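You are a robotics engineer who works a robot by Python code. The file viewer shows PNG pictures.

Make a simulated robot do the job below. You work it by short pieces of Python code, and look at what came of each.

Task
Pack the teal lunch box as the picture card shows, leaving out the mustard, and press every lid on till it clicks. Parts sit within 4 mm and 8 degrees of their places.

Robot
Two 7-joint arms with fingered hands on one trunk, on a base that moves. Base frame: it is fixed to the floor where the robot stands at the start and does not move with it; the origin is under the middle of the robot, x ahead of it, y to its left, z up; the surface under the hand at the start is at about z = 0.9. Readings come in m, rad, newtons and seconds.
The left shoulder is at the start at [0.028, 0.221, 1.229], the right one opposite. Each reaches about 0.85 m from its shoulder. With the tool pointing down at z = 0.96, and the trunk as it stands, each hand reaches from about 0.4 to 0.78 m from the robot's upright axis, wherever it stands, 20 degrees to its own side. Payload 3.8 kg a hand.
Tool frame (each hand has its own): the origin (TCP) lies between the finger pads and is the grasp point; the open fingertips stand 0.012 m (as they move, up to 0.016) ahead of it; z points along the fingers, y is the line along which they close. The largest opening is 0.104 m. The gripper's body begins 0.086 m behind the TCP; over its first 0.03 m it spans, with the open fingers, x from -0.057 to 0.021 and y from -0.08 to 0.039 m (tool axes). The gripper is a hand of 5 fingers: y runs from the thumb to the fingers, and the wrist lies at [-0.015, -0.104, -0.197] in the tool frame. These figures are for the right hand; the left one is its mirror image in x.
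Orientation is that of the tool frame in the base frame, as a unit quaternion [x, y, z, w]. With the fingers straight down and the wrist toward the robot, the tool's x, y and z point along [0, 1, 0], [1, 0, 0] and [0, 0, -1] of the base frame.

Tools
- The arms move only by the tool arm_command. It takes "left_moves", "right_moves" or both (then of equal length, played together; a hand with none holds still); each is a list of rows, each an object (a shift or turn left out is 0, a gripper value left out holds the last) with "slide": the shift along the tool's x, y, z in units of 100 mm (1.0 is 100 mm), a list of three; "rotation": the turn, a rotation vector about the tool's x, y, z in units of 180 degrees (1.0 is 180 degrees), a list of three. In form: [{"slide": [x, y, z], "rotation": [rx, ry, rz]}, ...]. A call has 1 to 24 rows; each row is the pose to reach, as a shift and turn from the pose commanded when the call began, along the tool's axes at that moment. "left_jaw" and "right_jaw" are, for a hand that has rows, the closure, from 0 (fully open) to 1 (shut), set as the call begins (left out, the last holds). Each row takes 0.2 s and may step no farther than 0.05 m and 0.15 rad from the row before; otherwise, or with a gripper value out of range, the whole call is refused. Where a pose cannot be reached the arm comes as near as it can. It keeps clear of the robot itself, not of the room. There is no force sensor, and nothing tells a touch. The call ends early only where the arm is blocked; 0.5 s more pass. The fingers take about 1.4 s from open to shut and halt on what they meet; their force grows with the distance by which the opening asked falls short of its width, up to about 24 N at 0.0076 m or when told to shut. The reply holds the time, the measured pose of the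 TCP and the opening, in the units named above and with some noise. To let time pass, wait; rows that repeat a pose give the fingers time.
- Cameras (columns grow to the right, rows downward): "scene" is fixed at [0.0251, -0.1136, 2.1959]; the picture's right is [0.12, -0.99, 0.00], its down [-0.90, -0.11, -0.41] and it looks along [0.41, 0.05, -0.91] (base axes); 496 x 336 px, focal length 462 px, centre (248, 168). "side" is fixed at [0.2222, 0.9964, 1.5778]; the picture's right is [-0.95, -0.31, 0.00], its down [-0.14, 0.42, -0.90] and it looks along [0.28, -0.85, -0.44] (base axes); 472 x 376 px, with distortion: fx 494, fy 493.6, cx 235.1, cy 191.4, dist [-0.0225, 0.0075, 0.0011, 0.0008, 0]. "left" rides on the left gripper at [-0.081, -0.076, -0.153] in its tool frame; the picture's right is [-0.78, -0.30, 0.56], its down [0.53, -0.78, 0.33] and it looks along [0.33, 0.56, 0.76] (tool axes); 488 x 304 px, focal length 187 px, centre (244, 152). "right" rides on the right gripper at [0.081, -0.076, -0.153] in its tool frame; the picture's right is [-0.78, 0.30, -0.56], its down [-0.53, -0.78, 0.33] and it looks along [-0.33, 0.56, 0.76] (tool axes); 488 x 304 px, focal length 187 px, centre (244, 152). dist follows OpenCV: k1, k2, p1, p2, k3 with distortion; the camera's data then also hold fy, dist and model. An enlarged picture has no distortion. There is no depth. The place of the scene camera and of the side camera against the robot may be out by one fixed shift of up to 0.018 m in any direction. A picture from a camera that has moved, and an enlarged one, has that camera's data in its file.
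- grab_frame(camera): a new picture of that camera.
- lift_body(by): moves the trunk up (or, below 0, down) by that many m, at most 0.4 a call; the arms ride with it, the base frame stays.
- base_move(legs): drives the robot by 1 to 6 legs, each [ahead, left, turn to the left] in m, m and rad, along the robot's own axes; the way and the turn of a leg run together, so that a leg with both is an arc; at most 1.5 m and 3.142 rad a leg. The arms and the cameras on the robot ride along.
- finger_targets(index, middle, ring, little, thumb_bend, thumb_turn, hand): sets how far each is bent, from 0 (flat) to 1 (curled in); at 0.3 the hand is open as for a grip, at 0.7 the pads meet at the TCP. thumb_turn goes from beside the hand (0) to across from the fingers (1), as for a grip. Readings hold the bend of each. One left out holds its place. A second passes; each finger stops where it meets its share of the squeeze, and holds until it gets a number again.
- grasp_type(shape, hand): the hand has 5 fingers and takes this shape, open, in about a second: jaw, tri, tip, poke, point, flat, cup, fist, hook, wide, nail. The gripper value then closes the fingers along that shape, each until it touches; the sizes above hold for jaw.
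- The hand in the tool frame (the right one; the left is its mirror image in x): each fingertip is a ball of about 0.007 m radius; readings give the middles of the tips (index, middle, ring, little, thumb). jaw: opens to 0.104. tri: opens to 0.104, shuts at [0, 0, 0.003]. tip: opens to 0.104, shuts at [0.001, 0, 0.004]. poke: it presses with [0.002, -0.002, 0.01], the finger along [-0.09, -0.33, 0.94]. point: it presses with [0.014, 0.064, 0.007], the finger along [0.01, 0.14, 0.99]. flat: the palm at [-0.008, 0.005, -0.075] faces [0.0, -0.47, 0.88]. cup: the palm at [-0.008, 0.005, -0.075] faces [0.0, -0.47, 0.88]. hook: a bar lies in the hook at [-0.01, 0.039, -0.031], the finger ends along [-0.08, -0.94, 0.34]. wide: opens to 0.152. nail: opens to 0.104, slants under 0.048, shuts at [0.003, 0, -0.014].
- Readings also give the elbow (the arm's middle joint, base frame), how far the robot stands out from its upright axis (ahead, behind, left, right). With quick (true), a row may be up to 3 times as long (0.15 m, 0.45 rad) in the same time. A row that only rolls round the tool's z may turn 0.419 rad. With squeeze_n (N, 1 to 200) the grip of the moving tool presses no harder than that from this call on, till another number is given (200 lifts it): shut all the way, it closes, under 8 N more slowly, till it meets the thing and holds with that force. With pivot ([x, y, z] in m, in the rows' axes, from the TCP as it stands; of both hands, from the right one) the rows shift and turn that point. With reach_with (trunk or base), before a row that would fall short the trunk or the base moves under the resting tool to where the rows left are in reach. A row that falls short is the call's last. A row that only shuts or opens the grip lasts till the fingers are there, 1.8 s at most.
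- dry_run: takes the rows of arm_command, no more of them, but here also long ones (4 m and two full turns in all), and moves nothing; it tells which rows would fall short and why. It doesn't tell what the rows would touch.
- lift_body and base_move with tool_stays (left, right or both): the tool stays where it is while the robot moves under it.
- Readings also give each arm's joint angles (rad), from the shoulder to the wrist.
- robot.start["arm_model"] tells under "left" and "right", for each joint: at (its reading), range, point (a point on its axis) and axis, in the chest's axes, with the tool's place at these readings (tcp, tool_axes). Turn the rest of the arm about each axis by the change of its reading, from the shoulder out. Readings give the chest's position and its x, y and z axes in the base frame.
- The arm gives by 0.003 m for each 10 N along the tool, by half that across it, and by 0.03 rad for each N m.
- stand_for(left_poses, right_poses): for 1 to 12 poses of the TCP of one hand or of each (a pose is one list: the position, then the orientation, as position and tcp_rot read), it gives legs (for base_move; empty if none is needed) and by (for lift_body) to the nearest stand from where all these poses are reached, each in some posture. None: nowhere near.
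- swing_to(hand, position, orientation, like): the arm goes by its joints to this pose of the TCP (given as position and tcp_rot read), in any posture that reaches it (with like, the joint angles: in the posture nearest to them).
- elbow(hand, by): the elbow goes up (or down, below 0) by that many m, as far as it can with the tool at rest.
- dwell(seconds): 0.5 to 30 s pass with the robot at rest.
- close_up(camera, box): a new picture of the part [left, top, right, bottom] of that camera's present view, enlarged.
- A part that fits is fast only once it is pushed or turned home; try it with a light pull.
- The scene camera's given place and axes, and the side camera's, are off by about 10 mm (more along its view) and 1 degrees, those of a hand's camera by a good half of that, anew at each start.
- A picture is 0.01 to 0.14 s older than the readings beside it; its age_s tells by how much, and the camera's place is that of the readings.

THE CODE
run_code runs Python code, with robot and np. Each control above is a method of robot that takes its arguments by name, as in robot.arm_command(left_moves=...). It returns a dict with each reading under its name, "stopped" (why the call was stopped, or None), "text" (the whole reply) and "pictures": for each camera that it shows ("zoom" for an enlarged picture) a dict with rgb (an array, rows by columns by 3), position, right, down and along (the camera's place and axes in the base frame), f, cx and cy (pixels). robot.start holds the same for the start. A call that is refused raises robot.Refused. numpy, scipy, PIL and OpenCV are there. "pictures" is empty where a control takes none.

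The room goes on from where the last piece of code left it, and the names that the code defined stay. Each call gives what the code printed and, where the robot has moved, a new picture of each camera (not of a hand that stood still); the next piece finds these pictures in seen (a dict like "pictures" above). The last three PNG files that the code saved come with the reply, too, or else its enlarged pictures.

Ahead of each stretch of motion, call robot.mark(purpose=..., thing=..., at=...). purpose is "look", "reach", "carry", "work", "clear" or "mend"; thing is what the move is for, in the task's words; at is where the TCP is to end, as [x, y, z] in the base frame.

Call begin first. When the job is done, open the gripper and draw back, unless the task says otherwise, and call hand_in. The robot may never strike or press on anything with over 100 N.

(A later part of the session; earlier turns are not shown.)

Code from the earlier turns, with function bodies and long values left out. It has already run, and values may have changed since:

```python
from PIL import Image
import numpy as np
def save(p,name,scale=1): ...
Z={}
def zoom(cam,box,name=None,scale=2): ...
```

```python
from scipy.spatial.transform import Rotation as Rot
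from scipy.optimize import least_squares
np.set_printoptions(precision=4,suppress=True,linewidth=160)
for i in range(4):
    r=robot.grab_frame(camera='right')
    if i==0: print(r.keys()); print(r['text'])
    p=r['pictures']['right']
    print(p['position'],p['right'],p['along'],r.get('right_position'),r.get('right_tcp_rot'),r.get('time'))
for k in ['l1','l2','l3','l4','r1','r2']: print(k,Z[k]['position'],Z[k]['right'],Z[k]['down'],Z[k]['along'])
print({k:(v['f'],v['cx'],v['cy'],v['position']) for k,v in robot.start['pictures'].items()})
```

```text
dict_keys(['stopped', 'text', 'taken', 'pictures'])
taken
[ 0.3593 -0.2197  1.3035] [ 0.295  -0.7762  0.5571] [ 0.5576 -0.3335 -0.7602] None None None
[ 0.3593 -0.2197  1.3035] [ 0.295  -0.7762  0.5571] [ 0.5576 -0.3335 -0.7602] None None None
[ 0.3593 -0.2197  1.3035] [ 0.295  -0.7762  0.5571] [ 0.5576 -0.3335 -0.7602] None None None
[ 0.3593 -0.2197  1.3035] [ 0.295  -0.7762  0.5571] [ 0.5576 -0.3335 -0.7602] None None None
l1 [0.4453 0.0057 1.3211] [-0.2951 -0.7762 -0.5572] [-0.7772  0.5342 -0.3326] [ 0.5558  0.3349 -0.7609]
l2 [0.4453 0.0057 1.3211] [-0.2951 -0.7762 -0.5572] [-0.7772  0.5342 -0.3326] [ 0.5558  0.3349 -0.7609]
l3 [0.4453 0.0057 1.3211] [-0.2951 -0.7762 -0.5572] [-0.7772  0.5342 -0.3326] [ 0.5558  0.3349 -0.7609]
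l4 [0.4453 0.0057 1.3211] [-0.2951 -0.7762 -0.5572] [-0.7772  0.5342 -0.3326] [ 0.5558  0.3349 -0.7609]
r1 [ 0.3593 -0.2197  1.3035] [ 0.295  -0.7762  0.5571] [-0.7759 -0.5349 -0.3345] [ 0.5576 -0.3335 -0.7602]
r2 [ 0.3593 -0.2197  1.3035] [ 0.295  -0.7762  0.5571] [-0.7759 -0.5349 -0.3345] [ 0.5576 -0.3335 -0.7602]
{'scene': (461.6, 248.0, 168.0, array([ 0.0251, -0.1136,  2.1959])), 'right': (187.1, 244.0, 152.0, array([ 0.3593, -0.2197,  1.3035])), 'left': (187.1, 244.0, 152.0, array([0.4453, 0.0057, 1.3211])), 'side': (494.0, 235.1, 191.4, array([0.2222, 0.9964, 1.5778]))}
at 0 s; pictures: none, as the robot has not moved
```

```python
CAM={}
for k in Z:
    CAM[k]={'s':'side','l':'left','r':'right'}.get(k[0],'scene')
OBS=[]  # (point, pic, u, v, sigma_px) in 2x coordinates
def ob(pic,sig=1.5,**kw):
    for n,(u,v) in kw.items(): OBS.append((n,pic,u,v,sig))
ob('a2',wFL=(655,383),wFR=(826,407),wNR=(803,571),wNL=(626,546),bFL=(699,146),bFR=(851,166),bNR=(831,306),bNL=(676,284),rollB=(495,381),rollC=(107,348),trNR=(840,612))
ob('l2',wFL=(622,209),wFR=(809,130),wNR=(971,284),wNL=(753,357),rollB=(528,301),rollC=(190,461))
ob('r2',wFL=(363,394),wFR=(486,470),wNR=(390,561),wNL=(250,484),bFL=(492,269),bFR=(589,337),bNR=(518,403),bNL=(410,332),rollA=(641,207),rollB=(175,299),sdR=(525,101),trFR=(767,229),trNR=(407,600))
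ob('s2',wFR=(634,236),wNR=(803,261),wNL=(758,347),bFL=(369,196),bFR=(422,128),bNR=(565,151),bNL=(516,222),rollA=(173,102),rollB=(606,297),rollC=(505,517),trNR=(837,277))
ob('l1',bFL=(546,405),bFR=(722,320),bNR=(858,445),bNL=(659,533),rollA=(473,190),iFL=(35,251),iFR=(351,41),iNR=(368,60),iNL=(47,271),ldL=(76,319),ldR=(422,106),sdL=(85,401),sdR=(271,289),trFR=(435,53))
ob('a1',rollA=(755,454),iFL=(296,97),iFR=(820,170),iNR=(816,211),iNL=(290,135),ldL=(267,241),ldR=(798,316),sdL=(197,350),sdR=(491,391),trFR=(946,244))
ob('s1',rollA=(665,141),iFL=(94,335),iNL=(143,343),iFR=(359,70),iNR=(406,77),ldL=(273,361),ldR=(526,92),sdL=(392,413),sdR=(532,254))
ob('a4',gFL=(338,42),gFR=(779,102),gNR=(722,371),cFR=(671,166),cNR=(655,255),tFR=(586,404),tNR=(567,511),tNL=(267,476),trNL=(176,603))
ob('l3',gFL=(266,196),gFR=(487,54),gNR=(580,226),gNL=(311,361),cFL=(311,218),cFR=(455,131),cNR=(483,186),cNL=(326,272),tFR=(513,302),tNR=(551,386),trNL=(364,595))
ob('s3',gFL=(34,439),gFR=(345,118),gNR=(692,186),gNL=(434,538),cFL=(226,364),cFR=(409,170),cNR=(522,188),cNL=(355,393),tFL=(537,517),tFR=(692,284),tNR=(835,311),tNL=(697,553),trNL=(858,679),trFL=(12,474))
# box: rib tops, rim corners
ob('a3',rib1=(291,118),rib2=(357,127),rib3=(557,154),rib4=(589,158),rib5=(839,400),rib6=(837,429),xFL=(112,77),xNL=(58,532),xFR=(868,178),ring1=(425,311),ring3=(687,345),sqFL=(577,475),sqFR=(779,503))
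ob('l4',rib1=(603,122),rib2=(667,80),xFL=(440,212),xNL=(786,444),ring1=(815,167))
ob('r1',rib1=(457,133),rib2=(489,159),rib3=(577,233),rib4=(591,244),xFL=(376,48),xNL=(219,245),xNR=(632,546),ring1=(465,280),sqFL=(505,400))
ob('s4',rib1=(199,366),rib2=(225,342),rib3=(297,267),rib4=(308,257),rib5=(584,194),rib6=(610,197),xFL=(116,414),xNL=(596,489),xFR=(388,147),ring3=(448,348),sqFL=(556,404),sqFR=(617,328))
cams=['scene','side','left','right']
CORR={c:np.zeros(6) for c in cams}
def campose(pic,corr=None):
    p=Z[pic] if isinstance(pic,str) else pic
    c=CAM[pic] if isinstance(pic,str) else p['cam']
    R0=np.array([p['right'],p['down'],p['along']]).T
    U,_,Vt=np.linalg.svd(R0); R0=U@Vt
    d=(corr or CORR)[c]
    return np.array(p['position'])+R0@d[:3], R0@Rot.from_rotvec(d[3:]).as_matrix(), p
def proj(pic,X,corr=None,s=2):
    t,R,p=campose(pic,corr)
    q=(np.asarray(X)-t)@R
    return np.stack([(p['f']*q[...,0]/q[...,2]+p['cx'])*s,(p['f']*q[...,1]/q[...,2]+p['cy'])*s],-1)
def ray(pic,u,v,s=2,corr=None):
    t,R,p=campose(pic,corr)
    d=R@np.array([(u/s-p['cx'])/p['f'],(v/s-p['cy'])/p['f'],1]); return t,d/np.linalg.norm(d)
def onz(pic,u,v,z,s=2):
    t,d=ray(pic,u,v,s); return t+d*(z-t[2])/d[2]
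def tri(lst):
    A=np.zeros((3,3));b=np.zeros(3)
    for pic,u,v in lst:
        t,d=ray(pic,u,v); M=np.eye(3)-np.outer(d,d); A+=M;b+=M@t
    return np.linalg.solve(A,b)
LEVEL=[['wFL','wFR','wNR','wNL'],['bFL','bFR','bNR','bNL'],['rollA','rollB','rollC'],['gFL','gFR','gNR','gNL'],['trNR','trFR','trNL','trFL'],['tFL','tFR','tNR','tNL'],['cFL','cFR','cNR','cNL'],['xFL','xFR','xNL','xNR'],['iFL','iFR','iNL','iNR'],['ldL','ldR'],['sdL','sdR'],['rib1','rib2'],['rib3','rib4','rib5','rib6'],['ring1','ring3','sqFL','sqFR']]
def BA(verbose=True):
    global CORR,PT
    names=sorted({o[0] for o in OBS})
    X0=[]
    for n in names:
        l=[(o[1],o[2],o[3]) for o in OBS if o[0]==n]
        X0.append(tri(l) if len({CAM[a[0]] for a in l})>1 else onz(*l[0],0.92))
    idx={n:i for i,n in enumerate(names)}
    bypic={}
    for o in OBS: bypic.setdefault(o[1],[]).append(o)
    def res(x,split=False):
        corr={c:x[6*i:6*i+6] for i,c in enumerate(cams)}
        X=x[24:].reshape(-1,3); r=[]
        for pic,l in bypic.items():
            uv=proj(pic,X[[idx[o[0]] for o in l]],corr)
            r.append(((uv-np.array([[o[2],o[3]] for o in l]))/np.array([[o[4]] for o in l])).ravel())
        if split: return r
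        for c in cams:
            st,sr=(0.012,0.012) if c in('scene','side') else (0.0035,0.006)
            r.append(corr[c][:3]/st); r.append(corr[c][3:]/sr)
        for g in LEVEL:
            z=X[[idx[n] for n in g if n in idx],2]; r.append((z-z.mean())/0.0003)
        return np.concatenate(r)
    x0=np.concatenate([np.concatenate([CORR[c] for c in cams]),np.ravel(X0)])
    s=least_squares(res,x0,x_scale=0.01,loss='soft_l1',f_scale=2)
    CORR={c:s.x[6*i:6*i+6] for i,c in enumerate(cams)}
    PT={n:s.x[24+3*i:27+3*i] for n,i in idx.items()}
    if verbose:
        for c in cams: print(c,CORR[c][:3]*1000,np.degrees(CORR[c][3:]))
        for (pic,l),r in zip(bypic.items(),res(s.x,True)):
            r=r.reshape(-1,2); print(pic,'rms',np.sqrt((r**2).mean()).round(2),[(o[0],rr.round(1).tolist()) for o,rr in zip(l,r) if np.abs(rr).max()>2])
        C=np.linalg.inv(s.jac.T@s.jac); sd=np.sqrt(np.diag(C))
        for n in names: print(n,PT[n],(sd[24+3*idx[n]:27+3*idx[n]]*1000).round(1))
BA()
```

```text
scene [10.6636 -6.028  -0.8242] [ 0.1249  1.0126 -0.0429]
side [-7.2245  3.3038  6.5318] [0.1429 0.1931 0.5671]
left [-1.5736 -0.0398  0.3714] [-0.0052  0.1033 -0.0606]
right [-0.4795  1.8342 -0.6484] [-0.0923  0.0783 -0.6018]
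a2 rms 0.6 []
l2 rms 0.73 []
r2 rms 0.7 []
s2 rms 0.46 []
l1 rms 0.78 [('ldL', [0.1, 2.6])]
a1 rms 0.55 []
s1 rms 0.29 []
a4 rms 0.86 [('gNR', [-0.4, 2.2])]
l3 rms 0.82 []
s3 rms 0.61 [('gFL', [0.1, 2.2])]
a3 rms 0.6 []
l4 rms 0.87 [('xNL', [1.4, 2.1])]
r1 rms 0.6 []
s4 rms 0.93 []
bFL [ 0.5793 -0.0932  0.9468] [3.1 2.7 4.2]
bFR [ 0.5769 -0.1422  0.9469] [3.1 2.8 4.2]
bNL [ 0.5304 -0.0909  0.9468] [2.9 2.7 4.2]
bNR [ 0.5281 -0.1401  0.9469] [2.9 2.8 4.2]
cFL [0.7065 0.2221 0.9316] [3.9 3.7 4.3]
cFR [0.6995 0.0887 0.9314] [3.8 3.1 4.3]
cNL [0.6568 0.2238 0.9315] [3.7 3.7 4.3]
cNR [0.6518 0.0888 0.9315] [3.5 3.1 4.3]
gFL [0.758  0.2653 0.9185] [4.3 4.  4.4]
gFR [0.7494 0.0431 0.9182] [4.1 3.1 4.4]
gNL [0.6074 0.2699 0.918 ] [3.5 3.9 4.4]
gNR [0.5991 0.0492 0.9182] [3.3 2.9 4.4]
iFL [0.7419 0.0066 0.9578] [4.  3.  4.1]
iFR [ 0.7363 -0.1299  0.9579] [3.9 3.  4.1]
iNL [0.7301 0.0068 0.9578] [3.9 3.  4.1]
iNR [ 0.7241 -0.1296  0.9579] [3.9 3.  4.1]
ldL [0.6984 0.0084 0.9593] [3.7 2.9 4.1]
ldR [ 0.6926 -0.1283  0.9593] [3.7 2.9 4.1]
rib1 [ 0.7317 -0.2627  0.9522] [4.  3.4 4.1]
rib2 [ 0.7309 -0.2814  0.9522] [4.  3.5 4.2]
rib3 [ 0.7289 -0.3373  0.9523] [4.1 3.8 4.2]
rib4 [ 0.7287 -0.3462  0.9522] [4.1 3.8 4.2]
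rib5 [ 0.6626 -0.4162  0.9522] [3.8 4.1 4.2]
rib6 [ 0.6539 -0.4158  0.9522] [3.8 4.1 4.2]
ring1 [ 0.6977 -0.3085  0.9101] [3.9 3.6 4.4]
ring3 [ 0.6963 -0.383   0.91  ] [4.  4.  4.4]
rollA [ 0.6547 -0.1208  0.9556] [3.5 2.9 4.1]
rollB [ 0.4878 -0.0386  0.9558] [2.8 2.7 4.1]
rollC [0.4845 0.0837 0.9556] [2.8 2.9 4.1]
sdL [0.6649 0.0219 0.9594] [3.5 2.9 4.1]
sdR [ 0.6621 -0.0532  0.9595] [3.5 2.8 4.1]
sqFL [ 0.6519 -0.3532  0.9101] [3.7 3.8 4.4]
sqFR [ 0.65   -0.4098  0.9103] [3.8 4.1 4.4]
tFL [0.5792 0.2504 0.9174] [3.4 3.8 4.4]
tFR [0.5764 0.1103 0.9174] [3.2 3.1 4.4]
tNL [0.5226 0.2521 0.9174] [3.2 3.7 4.4]
tNR [0.5213 0.1107 0.9173] [3.  3.  4.4]
trFL [0.7646 0.271  0.9079] [4.5 4.1 4.4]
trFR [ 0.7461 -0.1654  0.9079] [4.1 3.1 4.4]
trNL [0.4586 0.283  0.9079] [3.1 3.8 4.4]
trNR [ 0.4406 -0.1531  0.9079] [2.8 2.8 4.4]
wFL [ 0.5068 -0.0868  0.9184] [2.9 2.7 4.3]
wFR [ 0.5049 -0.1425  0.9184] [2.9 2.8 4.3]
wNL [ 0.4514 -0.0845  0.9185] [2.8 2.7 4.3]
wNR [ 0.4492 -0.1401  0.9187] [2.8 2.7 4.3]
xFL [ 0.736  -0.212   0.9584] [4.  3.2 4.1]
xFR [ 0.7287 -0.4222  0.9581] [4.2 4.2 4.1]
xNL [ 0.596  -0.2071  0.9582] [3.2 3.  4.1]
xNR [ 0.5895 -0.4187  0.9583] [3.5 4.2 4.1]
at 0 s; pictures: none, as the robot has not moved
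```

```python
for c in cams:
    Z['0'+c]=robot.start['pictures'][c]; CAM['0'+c]=c
save(Z['0scene'],'o1.png',2); save(Z['0side'],'o2.png',2); save(Z['0right'],'o3.png',2)
def Rtool(yaw,tilt=0,roll=0):
    # yaw deg about base z from default; tilt about tool x; roll about tool y
    R0=np.array([[0,1,0],[1,0,0],[0,0,-1]],float).T
    return Rot.from_euler('z',yaw,degrees=True).as_matrix()@R0@Rot.from_euler('xy',[tilt,roll],degrees=True).as_matrix()
def pose(p,yaw): return [float(a) for a in p]+Rot.from_matrix(Rtool(yaw)).as_quat().tolist()
ps=[pose([0.733,-0.06,0.95],0),pose([0.662,-0.34,0.95],88),pose([0.696,-0.383,0.92],-45),pose([0.48,-0.115,0.91],0),pose([0.485,0.083,0.94],30)]
r=robot.stand_for(right_poses=ps); print(r['text'])
for p in ps: print(robot.stand_for(right_poses=[p])['text'])
```

```text
legs: [[0.075, -0.15, 0.0], [0.0, 0.0, 0.524]]
by: 0.0
legs: [[0.075, 0.0, 0.0]]
by: -0.2
legs: [[0.075, -0.15, 0.0], [0.0, 0.0, 0.262]]
by: -0.1
legs: [[0.075, 0.0, 0.0]]
by: -0.1
legs: []
by: 0.0
legs: []
by: 0.0
at 0 s; pictures: scene, side, o1.png, o2.png, o3.png
```

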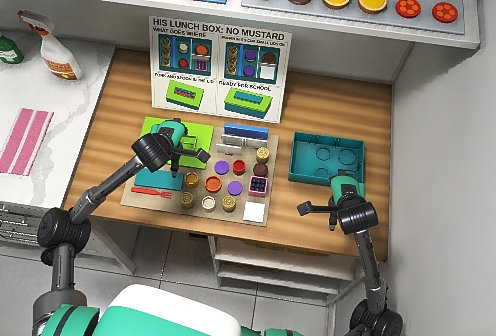

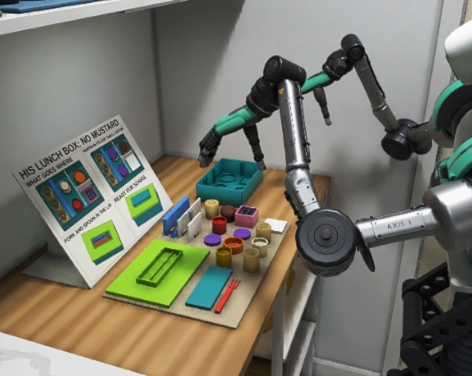

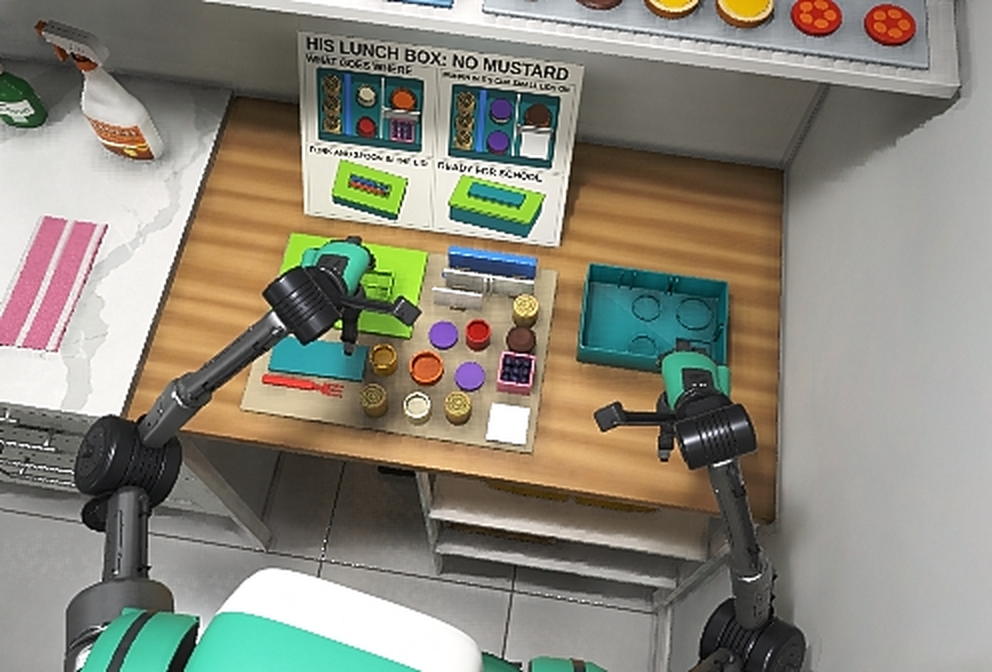

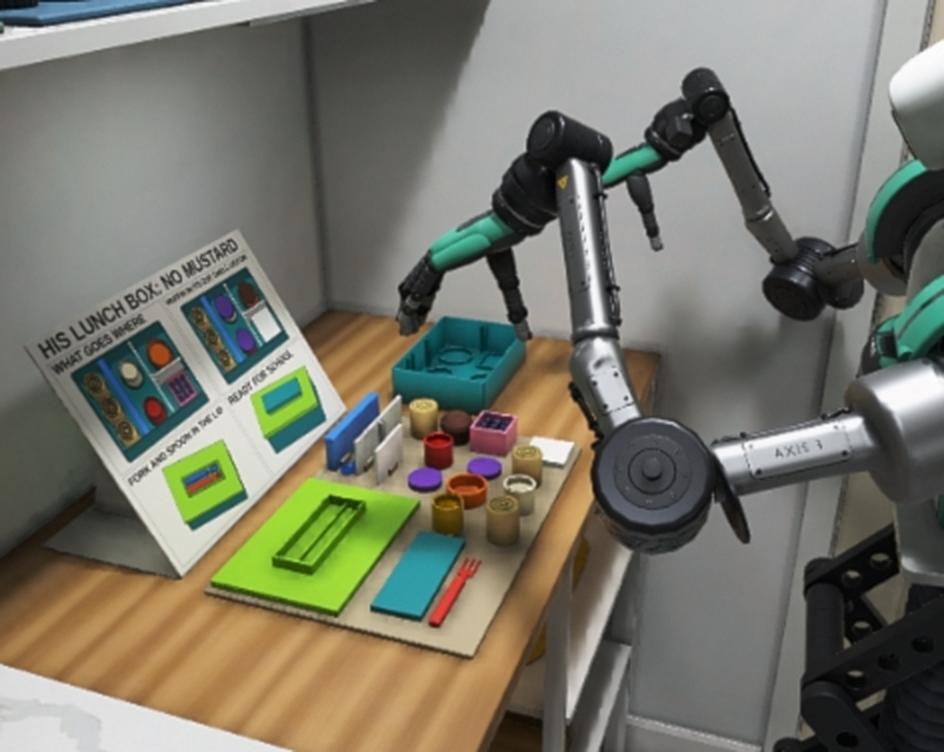

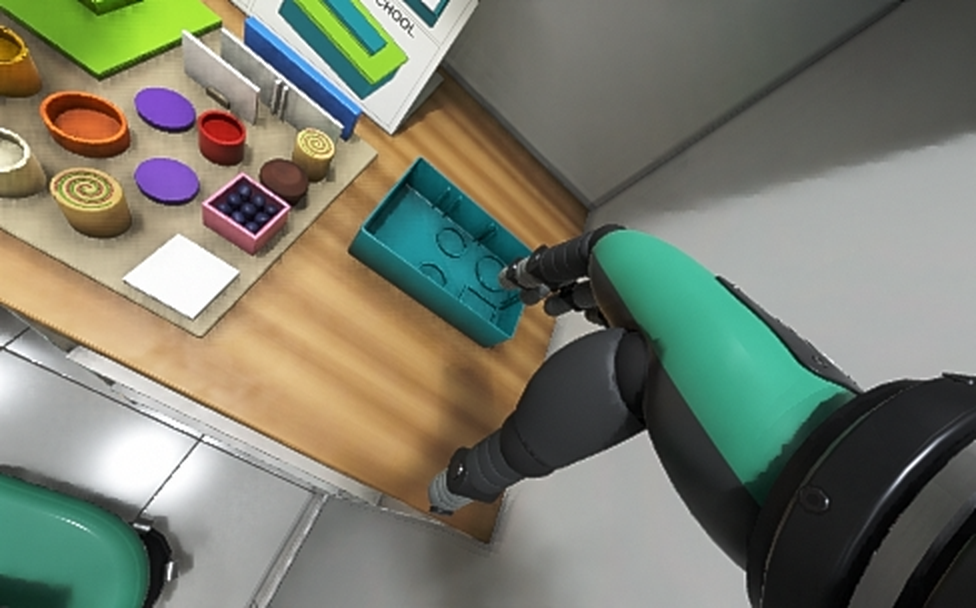

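```python
print('table back right',onz('0scene',783,168,0.904),'front right',onz('0scene',775,522,0.904),onz('0right',490,541,0.904),onz('0right',588,212,0.904),onz('0side',660,353,0.904),onz('0side',327,311,0.904))
print('front left',onz('0scene',124,416,0.904),'back left',onz('0scene',232,97,0.904))
print('card BR',tri([('0scene',560,246),('0right',391,133),('0side',347,410)]),'card BL',tri([('0scene',304,214),('0side',181,577)]),'card TR',tri([('0scene',583,66),('0side',238,230)]),'TL',tri([('0scene',299,32),('0side',25,342)]))
print('base front (z=.25)',onz('0right',172,570,0.25),onz('0right',100,500,0.25),onz('0right',0,467,0.25))
print('shelf front',[onz('0scene',958,97,z) for z in (1.3,1.4,1.5)],[onz('0side',0,68,z) for z in (1.3,1.4,1.5)])
def rows_to(hand_state,targets):
    p0,R0=hand_state
    return [{'slide':(R0.T@(np.array(p)-p0)*10).tolist(),'rotation':(Rot.from_matrix(R0.T@R).as_rotvec()/np.pi).tolist()} for p,R in targets]
S=robot.start
st=(np.array(S['right_position']),Rot.from_quat(S['right_tcp_rot']).as_matrix())
r=robot.dry_run(right_moves=rows_to(st,[([0.553,-0.117,0.98],Rtool(0)),([0.62,-0.38,0.93],Rtool(0)),([0.696,-0.383,0.93],Rtool(-45)),([0.733,-0.06,0.95],Rtool(0))]))
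print(r.keys()); print(r['text'])
```

```text
table back right [ 0.9905 -0.5277  0.904 ] front right [ 0.3804 -0.5049  0.904 ] [ 0.3857 -0.5029  0.904 ] [ 0.9815 -0.5276  0.904 ] [ 0.383  -0.4967  0.904 ] [ 0.9831 -0.5093  0.904 ]
front left [0.4292 0.4508 0.904 ] back left [1.0229 0.427  0.904 ]
card BR [ 0.7911 -0.1629  0.907 ] card BL [0.8014 0.2555 0.9077] card TR [ 0.9383 -0.1652  1.1634] TL [0.9493 0.2471 1.1659]
base front (z=.25) [ 0.1789 -0.2709  0.25  ] [ 0.2447 -0.0956  0.25  ] [0.2449 0.0586 0.25  ]
shelf front [array([ 0.829 , -0.6207,  1.3   ]), array([ 0.7403, -0.5654,  1.4   ]), array([ 0.6516, -0.5101,  1.5   ])] [array([ 1.6164, -0.5318,  1.3   ]), array([1.1067, 0.0295, 1.4   ]), array([0.5971, 0.5907, 1.5   ])]
dict_keys(['stopped', 'text', 'every row is in reach', 'right fingertips at the last pose, as now bent (base frame)', 'pictures'])
every row is in reach
right fingertips at the last pose, as now bent (base frame): [[0.792, -0.056, 0.948], [0.793, -0.073, 0.947], [0.793, -0.09, 0.951], [0.791, -0.105, 0.97], [0.675, -0.061, 0.949]]
at 0 s; pictures: scene, side
```

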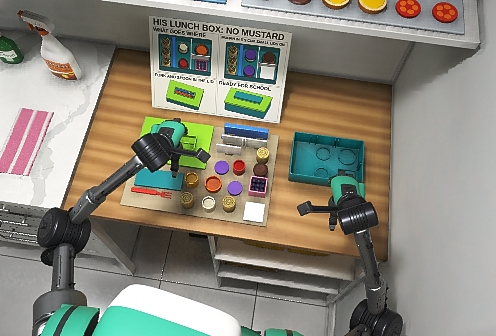

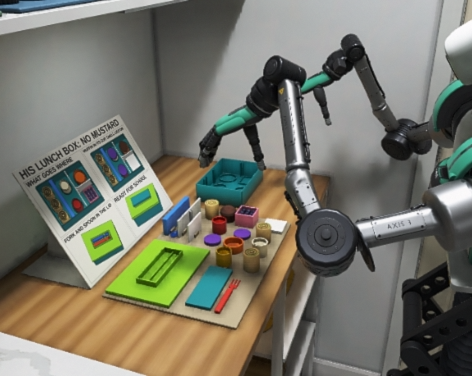

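```python
def zoom(cam,box,name=None,scale=2):
    r=robot.close_up(camera=cam,box=box)
    p=r['pictures']['zoom']; p['cam']=cam
    if name:
        Z[name]=p; CAM[name]=cam; save(p,name+'.png',scale)
    return p
zoom('side',[280,250,440,376],'w1')
zoom('scene',[300,220,470,336],'w2')
zoom('right',[150,170,330,304],'w3');
```

```text
at 0 s; pictures: w1.png, w2.png, w3.png
```

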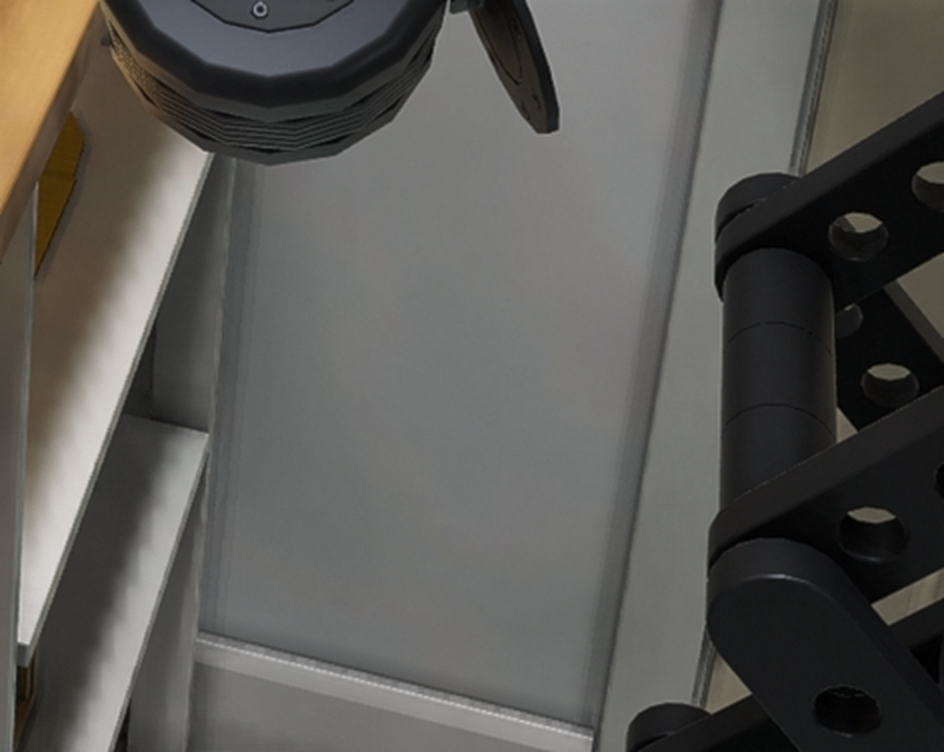

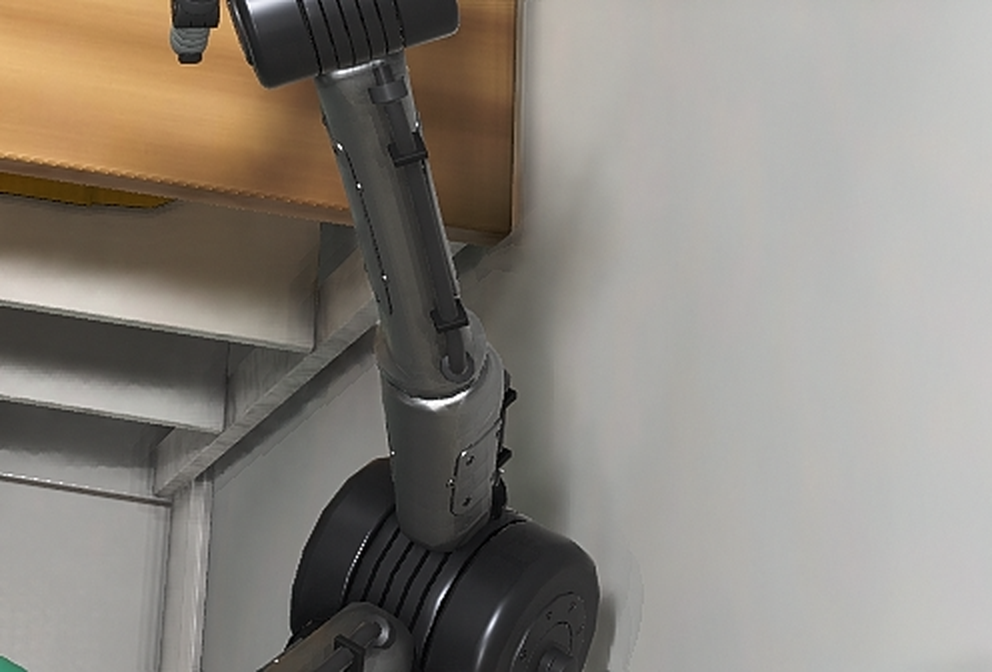

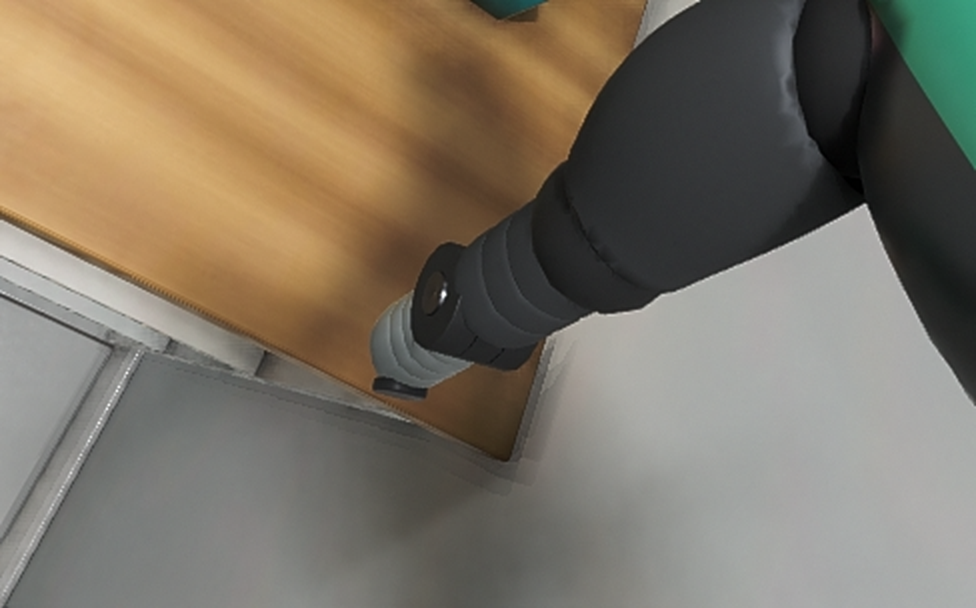

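```python
def plane_of(pic,a,b):
    t,d1=ray(pic,*a); _,d2=ray(pic,*b); n=np.cross(d1,d2); n/=np.linalg.norm(n); return n,n@t
P=[plane_of('w1',(200,634),(591,728)),plane_of('w2',(211,480),(205,670)),plane_of('w3',(143,352),(5,604))]
for x in (0.0,0.2,0.4):
    A=np.array([p[0][1:] for p in P]); b=np.array([p[1]-p[0][0]*x for p in P]); s=np.linalg.lstsq(A,b,rcond=None)[0]; print(x,s,A@s-b)
print('floor line',onz('w2',171,505,0),onz('w2',162,670,0),onz('w3',112,346,0),onz('w3',0,535,0))
print('door frame',onz('w1',592,730,0.08))
AM=robot.start['arm_model']
def fk(hand,q):
    m=AM[hand]; R=np.eye(3); t=np.zeros(3); pts=[];axs=[]
    for i in range(7):
        a=np.array(m['axis'][i]); a/=np.linalg.norm(a); p=np.array(m['point'][i])
        pts.append(R@p+t); axs.append(R@a)
        Ri=Rot.from_rotvec(a*(q[i]-m['at'][i])).as_matrix()
        t=R@(p-Ri@p)+t; R=R@Ri
    T=np.array(m['tool_axes']).T; U,_,Vt=np.linalg.svd(T); T=U@Vt
    return R@np.array(m['tcp'])+t,R@T,np.array(pts),np.array(axs)
Cp=np.array(S['chest position']); CR=np.array(S['chest axes']).T
for h in('left','right'):
    p,R,pts,_=fk(h,S[h+'_joint angles']); print(Cp+CR@p,S[h+'_position']); print(CR@R); print(Cp+pts@CR.T)
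for tgt in [([0.662,-0.272,0.95],88),([0.662,-0.342,0.95],88),([0.733,-0.06,0.95],0),([0.696,-0.383,0.92],45),([0.696,-0.383,0.92],0),([0.485,0.083,0.94],0),([0.485,0.083,0.94],45),([0.66,-0.06,0.91],-90)]:
    r=robot.dry_run(right_moves=rows_to(st,[(tgt[0],Rtool(tgt[1]))])); print(tgt,r['text'].split('right fingertips')[0])
```

```text
0.0 [-0.5048  0.0973] [ 0.0006  0.0053 -0.0058]
0.2 [-0.5076  0.1006] [ 0.0002  0.0023 -0.0025]
0.4 [-0.5103  0.1039] [-0.0001 -0.0008  0.0009]
floor line [ 0.3766 -0.4975  0.    ] [ 0.2516 -0.4951  0.    ] [ 0.3867 -0.4961  0.    ] [ 0.1761 -0.4844  0.    ]
door frame [ 0.1261 -0.5253  0.08  ]
[0.5214 0.0868 1.1699] [0.521, 0.0875, 1.1705]
[[-0.0006  1.     -0.0014]
 [ 1.      0.0005  0.0014]
 [ 0.0014 -0.0014 -1.    ]]
[[0.0289 0.1513 1.2294]
 [0.0289 0.2204 1.2294]
 [0.1041 0.2553 1.201 ]
 [0.2946 0.3188 1.1526]
 [0.353  0.2541 1.2179]
 [0.4172 0.1014 1.3673]
 [0.4503 0.1015 1.3233]]
[ 0.4375 -0.3041  1.152 ] [0.437, -0.3022, 1.1515]
[[-0.0001  1.      0.0012]
 [ 1.      0.0001 -0.0008]
 [-0.0008  0.0012 -1.    ]]
[[ 0.0289 -0.1528  1.2295]
 [ 0.0289 -0.2218  1.2294]
 [ 0.0664 -0.2829  1.1789]
 [ 0.1771 -0.426   1.0793]
 [ 0.243  -0.4035  1.1632]
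 [ 0.3328 -0.3189  1.349 ]
 [ 0.3659 -0.3189  1.3052]]
([0.662, -0.272, 0.95], 88) right hand would fall short: row 1 (row 1: the arm is stretched; short by 0.036 m and 0.175 rad; the last pose is in reach with the trunk moved by -0.15 m; with reach_with the robot looks for a place from which the rows are in reach)

([0.662, -0.342, 0.95], 88) right hand would fall short: row 1 (row 1: the arm is stretched; short by 0.051 m and 0.262 rad; no clear posture reaches the last pose from here; it does with the base 0.1 m ahead and 0.0 to the left and the trunk moved by -0.15; with reach_with the robot looks for a place from which the rows are in reach)

([0.733, -0.06, 0.95], 0) every row is in reach

([0.696, -0.383, 0.92], 45) right hand would fall short: row 1 (row 1: the arm is stretched; short by 0.037 m and 0.087 rad; the last pose is in reach with the trunk moved by -0.15 m; with reach_with the robot looks for a place from which the rows are in reach)

([0.696, -0.383, 0.92], 0) every row is in reach

([0.485, 0.083, 0.94], 0) every row is in reach

([0.485, 0.083, 0.94], 45) every row is in reach

([0.66, -0.06, 0.91], -90) right hand would fall short: row 1 (row 1: the arm is stretched; short by 0.05 m and 0.192 rad; the last pose is in reach with the trunk moved by -0.2 m; with reach_with the robot looks for a place from which the rows are in reach)
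at 0 s; pictures: scene, side
```

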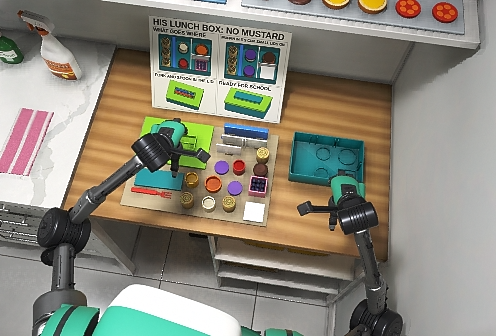

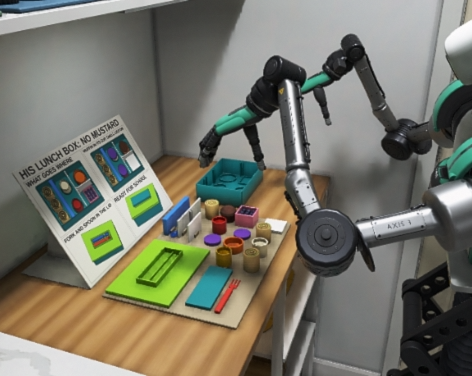

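```python
zoom('side',[190,95,280,175],'h1')
zoom('right',[0,170,170,304],'w4')
zoom('scene',[90,210,340,336],'w5');
```

```text
at 0 s; pictures: h1.png, w4.png, w5.png
```

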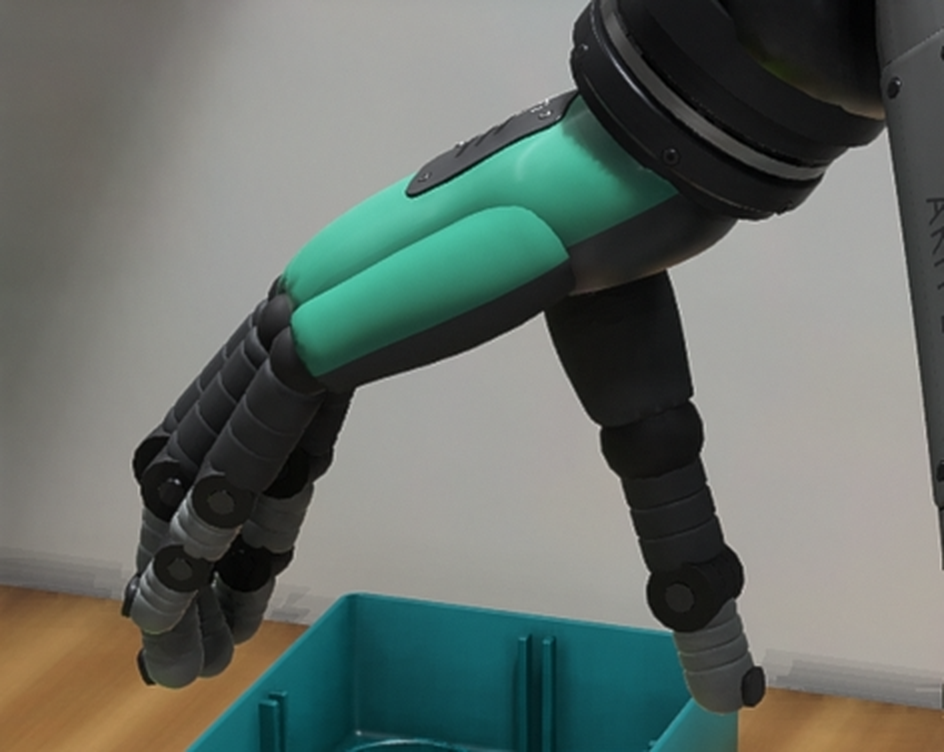

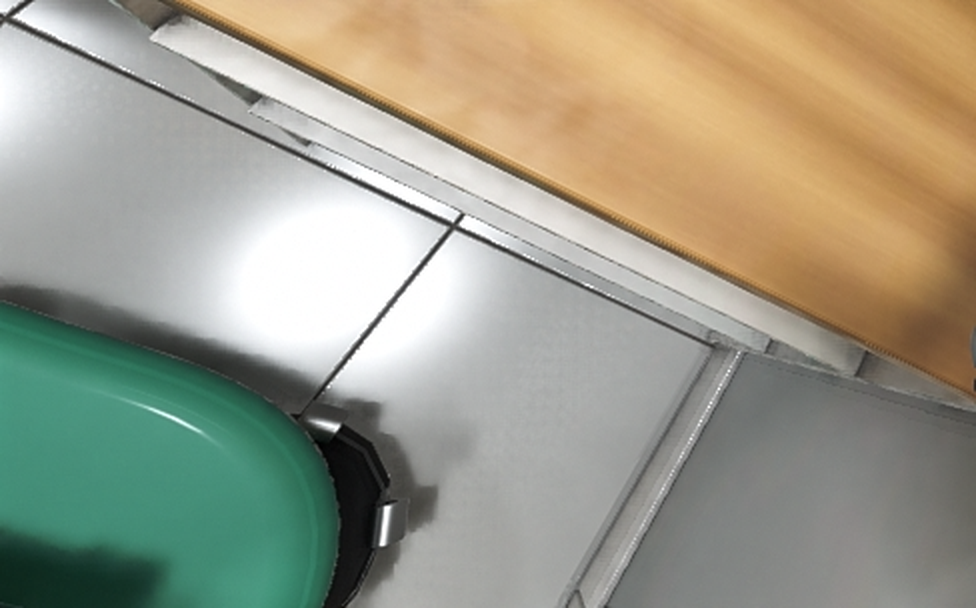

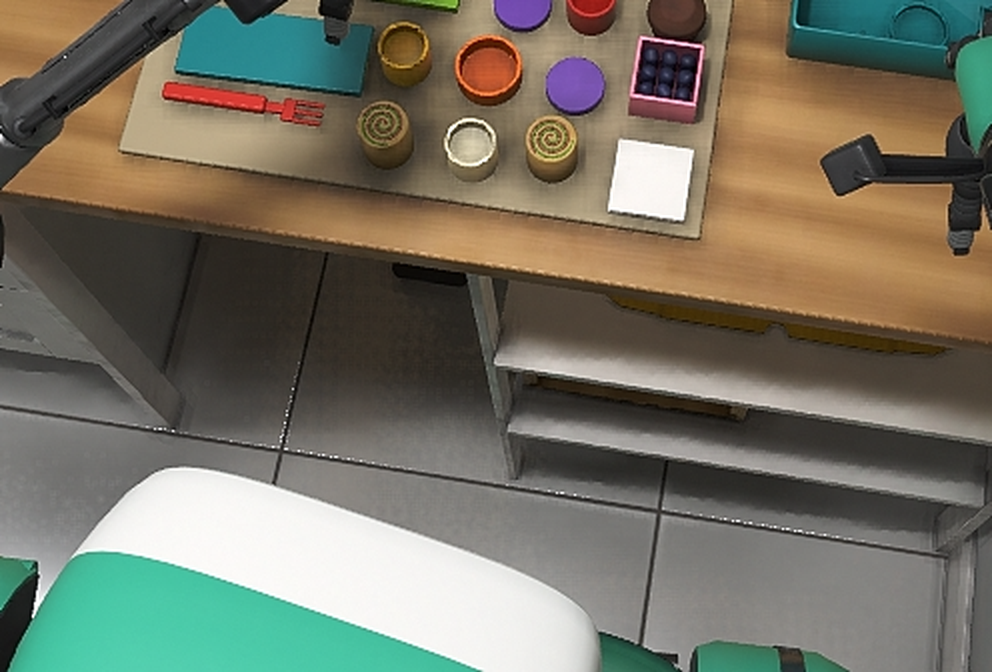

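```python
print('base',[onz('w4',*p,z) for p in[(0,303),(200,362),(290,415)] for z in (0.15,0.3)],'wheel',onz('w4',345,407,0.08))
print('shelf feet',onz('w5',512,478,0),onz('w5',940,552,0),onz('w5',170,427,0),onz('w4',310,147,0))
print('shelf1',tri([('w5',496,364),('w4',152,38)]),tri([('w5',507,433),('w4',250,110)]))
import cv2
from scipy.ndimage import map_coordinates, gaussian_filter
_cache={}
def img(pic):
    k=(pic,id(Z[pic]))
    if k not in _cache: _cache[k]=gaussian_filter(np.asarray(Z[pic]['rgb'],float),(0.7,0.7,0))
    return _cache[k]
def edge_search(pic,uv,n,rad):
    # uv in 2x coords ; returns offset along n (2x px), strength
    I=img(pic); t=np.arange(-rad,rad+0.01,0.5)
    P=uv[:,None,:]+t[None,:,None]*n[:,None,:]
    xy=P/2-0.5
    pr=np.stack([map_coordinates(I[...,c],[xy[...,1],xy[...,0]],order=1,mode='nearest') for c in range(3)],-1)
    g=np.linalg.norm(pr[:,4:]-pr[:,:-4],axis=-1); tt=t[2:-2]
    gw=g*np.exp(-0.5*(tt/(rad*0.9))**2)
    j=gw.argmax(1); off=np.zeros(len(uv))
    for i in range(len(uv)):
        a=max(j[i]-3,0); b=min(j[i]+4,len(tt)); w=np.clip(g[i,a:b]-0.6*g[i,j[i]],0,None); off[i]=(tt[a:b]*w).sum()/(w.sum()+1e-9)
    H,W=I.shape[:2]
    ok=(xy[...,0].min(1)>0)&(xy[...,0].max(1)<W-1)&(xy[...,1].min(1)>0)&(xy[...,1].max(1)<H-1)&(j>0)&(j<len(tt)-1)
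    return off,g[np.arange(len(uv)),j]*ok
def circ(c,r,n=48,a0=0,a1=360):
    a=np.radians(np.linspace(a0,a1,n)); return np.array(c)+r*np.stack([np.cos(a),np.sin(a),0*a],-1)
def seg(a,b,n=16,m=0.08):
    return np.array(a)+np.linspace(m,1-m,n)[:,None]*(np.array(b)-np.array(a))
def efit(model,x0,pics,rads=(10,6,4,4),prior=None,minG=12,verbose=True):
    # model(x,pic)-> list of polylines
    x=np.array(x0,float); x00=x.copy()
    for rad in rads:
        T={}
        for pic in pics:
            L=model(x,pic); U=[];N=[]
            for l in L:
                uv=proj(pic,l); tg=np.gradient(uv,axis=0); tg/=np.linalg.norm(tg,axis=1,keepdims=True)+1e-12
                U.append(uv);N.append(np.stack([-tg[:,1],tg[:,0]],-1))
            U=np.vstack(U);N=np.vstack(N); off,g=edge_search(pic,U,N,rad)
            T[pic]=(U+off[:,None]*N,N,(g>minG)*1.0)
        def res(x):
            r=[((proj(pic,np.vstack(model(x,pic)))-T[pic][0])*T[pic][1]).sum(1)*T[pic][2] for pic in pics]
            if prior is not None: r.append((x-x00)/np.array(prior))
            return np.concatenate(r)
        s=least_squares(res,x,x_scale=0.001,loss='cauchy',f_scale=1.0); x=s.x
    if verbose:
        r=res(x); print('  fit',x,'med',np.median(np.abs(r[r!=0])).round(2),'inl',(np.abs(r[r!=0])<1.5).mean().round(2))
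    return x
from PIL import ImageDraw
def overlay(pic,lines,name=None,pts=(),crop=None):
    im=Image.fromarray(np.asarray(Z[pic]['rgb']).astype('uint8')); im=im.resize((im.width*2,im.height*2),Image.LANCZOS); d=ImageDraw.Draw(im)
    for l in lines:
        uv=proj(pic,np.array(l))-0.5; d.line([tuple(a) for a in uv],fill=(255,0,255),width=1)
    for p in pts:
        u,v=proj(pic,np.array(p))-0.5; d.line([(u-4,v),(u+4,v)],fill=(255,255,0)); d.line([(u,v-4),(u,v+4)],fill=(255,255,0))
    if crop: im=im.crop(crop)
    im.save((name or pic+'_o')+'.png')
RD={}
init={'mayo':(tri([('a2',309,392),('l2',368,399),('s2',575,432)]),0.019),
'ketch':(tri([('a2',588,52),('l1',367,411),('s2',236,250)]),0.019),
'must':(tri([('a2',154,169),('l2',122,300),('s2',273,503)]),0.019),
'cup':(tri([('a2',351,213),('l2',275,240),('s2',353,433)]),0.025),
'lid1':(tri([('a2',429,66),('l2',237,110),('s2',179,405)]),0.022),
'lid2':(tri([('a2',551,257),('l2',441,170),('s2',427,357)]),0.022),
'rollA':(PT['rollA']-[0,0,0.002],0.019),'rollB':(PT['rollB']-[0,0,0.002],0.019),'rollC':(PT['rollC']-[0,0,0.002],0.019)}
for k,(c,r) in init.items():
    print(k,c)
    pics=['a2','l2','s2','r2'] if k not in('rollA','ketch') else ['a1','l1','s1','r2']
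    if k in('must','rollC','mayo'): pics=pics[:3]
    RD[k]=efit(lambda x,p:[circ(x[:3],x[3])],[*c,r],pics,rads=(8,5,4))
overlay('a2',[circ(x[:3],x[3]) for x in RD.values()]); overlay('s2',[circ(x[:3],x[3]) for x in RD.values()]+[circ([x[0],x[1],0.908],x[3],a0=0,a1=180) for x in RD.values()])
```

```text
base [array([0.2252, 0.0774, 0.15  ]), array([0.2424, 0.0387, 0.3   ]), array([ 0.2289, -0.0664,  0.15  ]), array([ 0.2456, -0.0864,  0.3   ]), array([ 0.213 , -0.1517,  0.15  ]), array([ 0.2318, -0.1606,  0.3   ])] wheel [ 0.2227 -0.1832  0.08  ]
shelf feet [0.4097 0.0186 0.    ] [ 0.3819 -0.488   0.    ] [0.4229 0.4307 0.    ] [0.4185 0.0089 0.    ]
shelf1 [0.4108 0.0105 0.5708] [0.4122 0.0151 0.2633]
mayo [0.4814 0.0198 0.9449]
  fit [0.4816 0.0201 0.945  0.0189] med 0.39 inl 0.99
ketch [ 0.6095 -0.0535  0.9439]
  fit [ 0.6102 -0.0532  0.9445  0.0188] med 0.53 inl 0.95
must [0.5514 0.0805 0.9449]
  fit [0.5519 0.081  0.9449 0.0188] med 0.49 inl 0.96
cup [0.5489 0.0167 0.9304]
  fit [0.5493 0.017  0.9307 0.0247] med 0.4 inl 0.98
lid1 [ 0.6095 -0.0003  0.919 ]
  fit [ 0.6099 -0.0001  0.9187  0.0221] med 0.48 inl 0.95
lid2 [ 0.5463 -0.0489  0.9191]
  fit [ 0.5467 -0.0485  0.9186  0.022 ] med 0.52 inl 0.94
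rollA [ 0.6547 -0.1208  0.9536]
  fit [ 0.6551 -0.1208  0.9546  0.0182] med 0.5 inl 0.92
rollB [ 0.4878 -0.0386  0.9538]
  fit [ 0.4878 -0.0387  0.9545  0.0181] med 0.55 inl 0.95
rollC [0.4845 0.0837 0.9536]
  fit [0.4846 0.0837 0.9549 0.0182] med 0.64 inl 0.89
at 0 s; pictures: a2_o.png, s2_o.png
```

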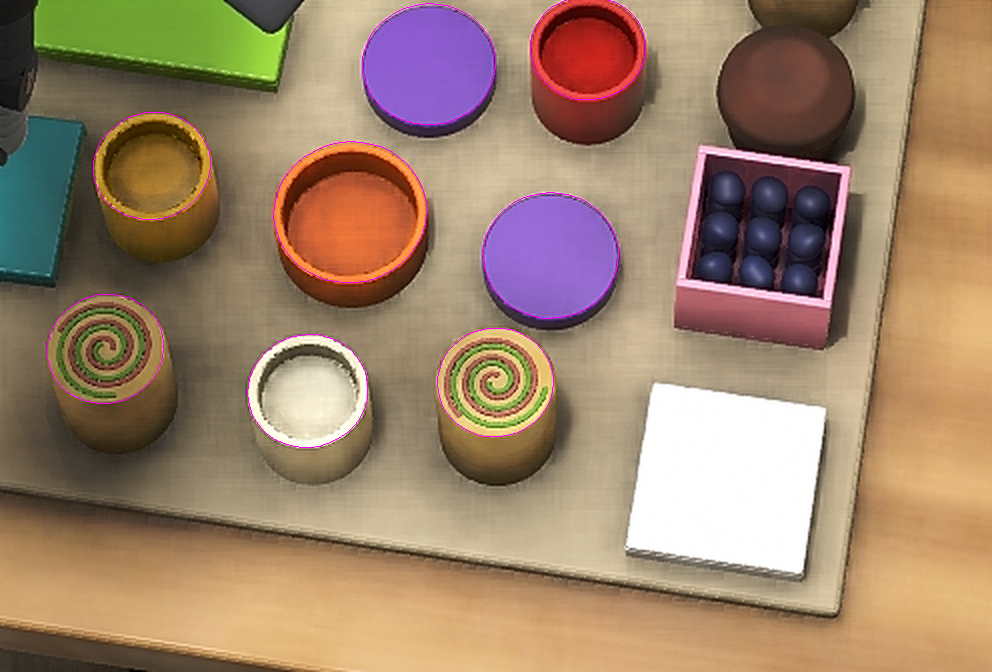

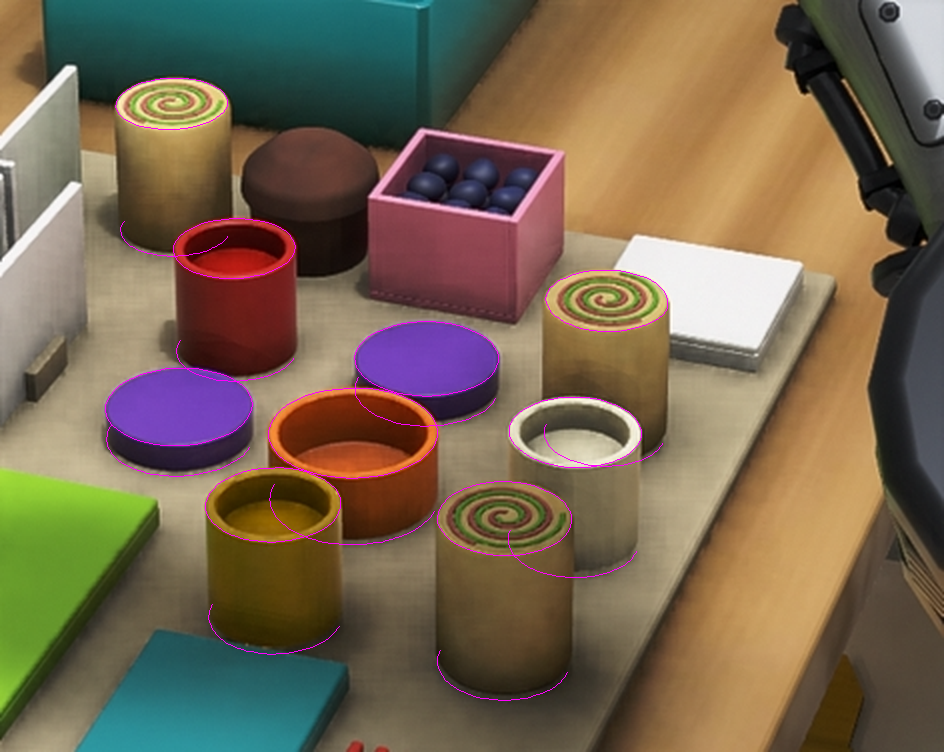

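```python
def rect(c,yaw,hx,hy,n=16,m=0.08):
    R=Rot.from_euler('z',yaw).as_matrix(); k=[np.array(c)+R@np.array([sx*hx,sy*hy,0]) for sx,sy in((1,1),(1,-1),(-1,-1),(-1,1))]
    return [seg(k[i],k[(i+1)%4],n,m) for i in range(4)]  # far,right,near,left
def mbox(x,pic):
    o=rect(x[:3],x[3],x[4],x[5]); i=rect(x[:3],x[3],x[4]-x[6],x[5]-x[6])
    if pic=='a3': return [o[0],o[1][:12],i[2][8:],i[3]]
    if pic=='s4': return [o[0],o[1][:12],i[2][4:],i[3]]
    if pic=='r1': return [o[0],i[2],i[3]]
    if pic=='l4': return [o[0][:7],i[2][12:],i[3]]
B=efit(mbox,[0.6625,-0.315,0.9583,np.radians(-2),0.072,0.108,0.003],['a3','s4','r1','l4'],minG=6)
print(np.degrees(B[3]))
RB=Rot.from_euler('z',B[3]).as_matrix()
def tob(p): return (np.array(p)-[B[0],B[1],0])@RB
def frb(p): return np.array(p)@RB.T+[B[0],B[1],0]
rg1=efit(lambda x,p:[circ(x[:3],x[3]),circ(x[:3],x[4])],[*PT['ring1'],0.0235,0.021],['a3','r1','l4'],rads=(5,4,3),minG=5)
rg3=efit(lambda x,p:[circ(x[:3],x[3]),circ(x[:3],x[4])],[*PT['ring3'],0.0295,0.027],['a3','r1','s4'],rads=(5,4,3),minG=5)
c=onz('a3',405,535,0.910)
rg2=efit(lambda x,p:[circ([x[0],x[1],rg1[2]],r,a0=-110,a1=110) for r in rg1[3:]],c[:2],['a3'],rads=(8,5,3),minG=5)
print('rings',tob(rg1[:3]),tob([*rg2,rg1[2]]),tob(rg3[:3]))
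for n in PT:
    if n[:3] in('rib','sqF'): print(n,tob(PT[n]))
print('sq r1',tob(onz('r1',598,462,0.910)),tob(onz('r1',505,400,0.910)),'near ribs',[tob(onz('a3',*p,0.952)) for p in((247,548),(316,557))])
print('floor',tob(tri([('a3',267,210),('l4',584,237),('r1',415,189)])),tob(tri([('a3',332,219),('l4',641,200),('r1',444,212)])),tob(tri([('a3',526,246),('l4',822,84),('s4',300,412)])))
print('bottom NL',tob(tri([('a3',38,612),('l4',736,554),('r1',179,308)])))
L=rect(B[:3],B[3],B[4],B[5],m=0)+rect(B[:3],B[3],B[4]-B[6],B[5]-B[6],m=0)+[circ(g[:3],r) for g in(rg1,rg3,[*rg2,*rg1[2:]]) for r in g[3:]]
overlay('a3',L); overlay('r1',L)
```

```text
numpy/_core/fromnumeric.py:3860: RuntimeWarning: Mean of empty slice.
  return _methods._mean(a, axis=axis, dtype=dtype,
numpy/_core/_methods.py:144: RuntimeWarning: invalid value encountered in scalar divide
  ret = ret.dtype.type(ret / rcount)
code15:48: RuntimeWarning: Mean of empty slice.
  r=res(x); print('  fit',x,'med',np.median(np.abs(r[r!=0])).round(2),'inl',(np.abs(r[r!=0])<1.5).mean().round(2))
  fit [ -7.8495 -16.0422   0.9581  -0.0365   8.0047 -15.9202   0.8167] med nan inl nan
-2.0887482772431545
  fit [ 0.698  -0.3088  0.9095  0.0224  0.0204] med 0.84 inl 0.89
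  fit [ 0.6964 -0.3835  0.9092  0.0282  0.0271] med 0.64 inl 0.96
  fit [ 0.6265 -0.3064] med 0.38 inl 1.0
rings [ 7.9684 16.0345  0.9095] [ 7.8968 16.0342  0.9095] [ 7.9695 15.9597  0.9092]
rib1 [ 8.0004 16.0817  0.9522]
rib2 [ 8.0002 16.063   0.9522]
rib3 [ 8.0003 16.0071  0.9523]
rib4 [ 8.0004 15.9982  0.9522]
rib5 [ 7.9369 15.9258  0.9522]
rib6 [ 7.9282 15.926   0.9522]
sqFL [ 7.9239 15.9884  0.9101]
sqFR [ 7.924  15.9317  0.9103]
sq r1 [ 7.9269 15.9293  0.91  ] [ 7.9227 15.9884  0.91  ] near ribs [array([ 7.868 , 16.0816,  0.952 ]), array([ 7.8682, 16.063 ,  0.952 ])]
floor [ 7.9992 16.0809  0.903 ] [ 7.9988 16.0623  0.9037] [ 7.999  16.007   0.9036]
bottom NL [ 7.8629 16.1322  0.9028]
at 0 s; pictures: a3_o.png, r1_o.png
```

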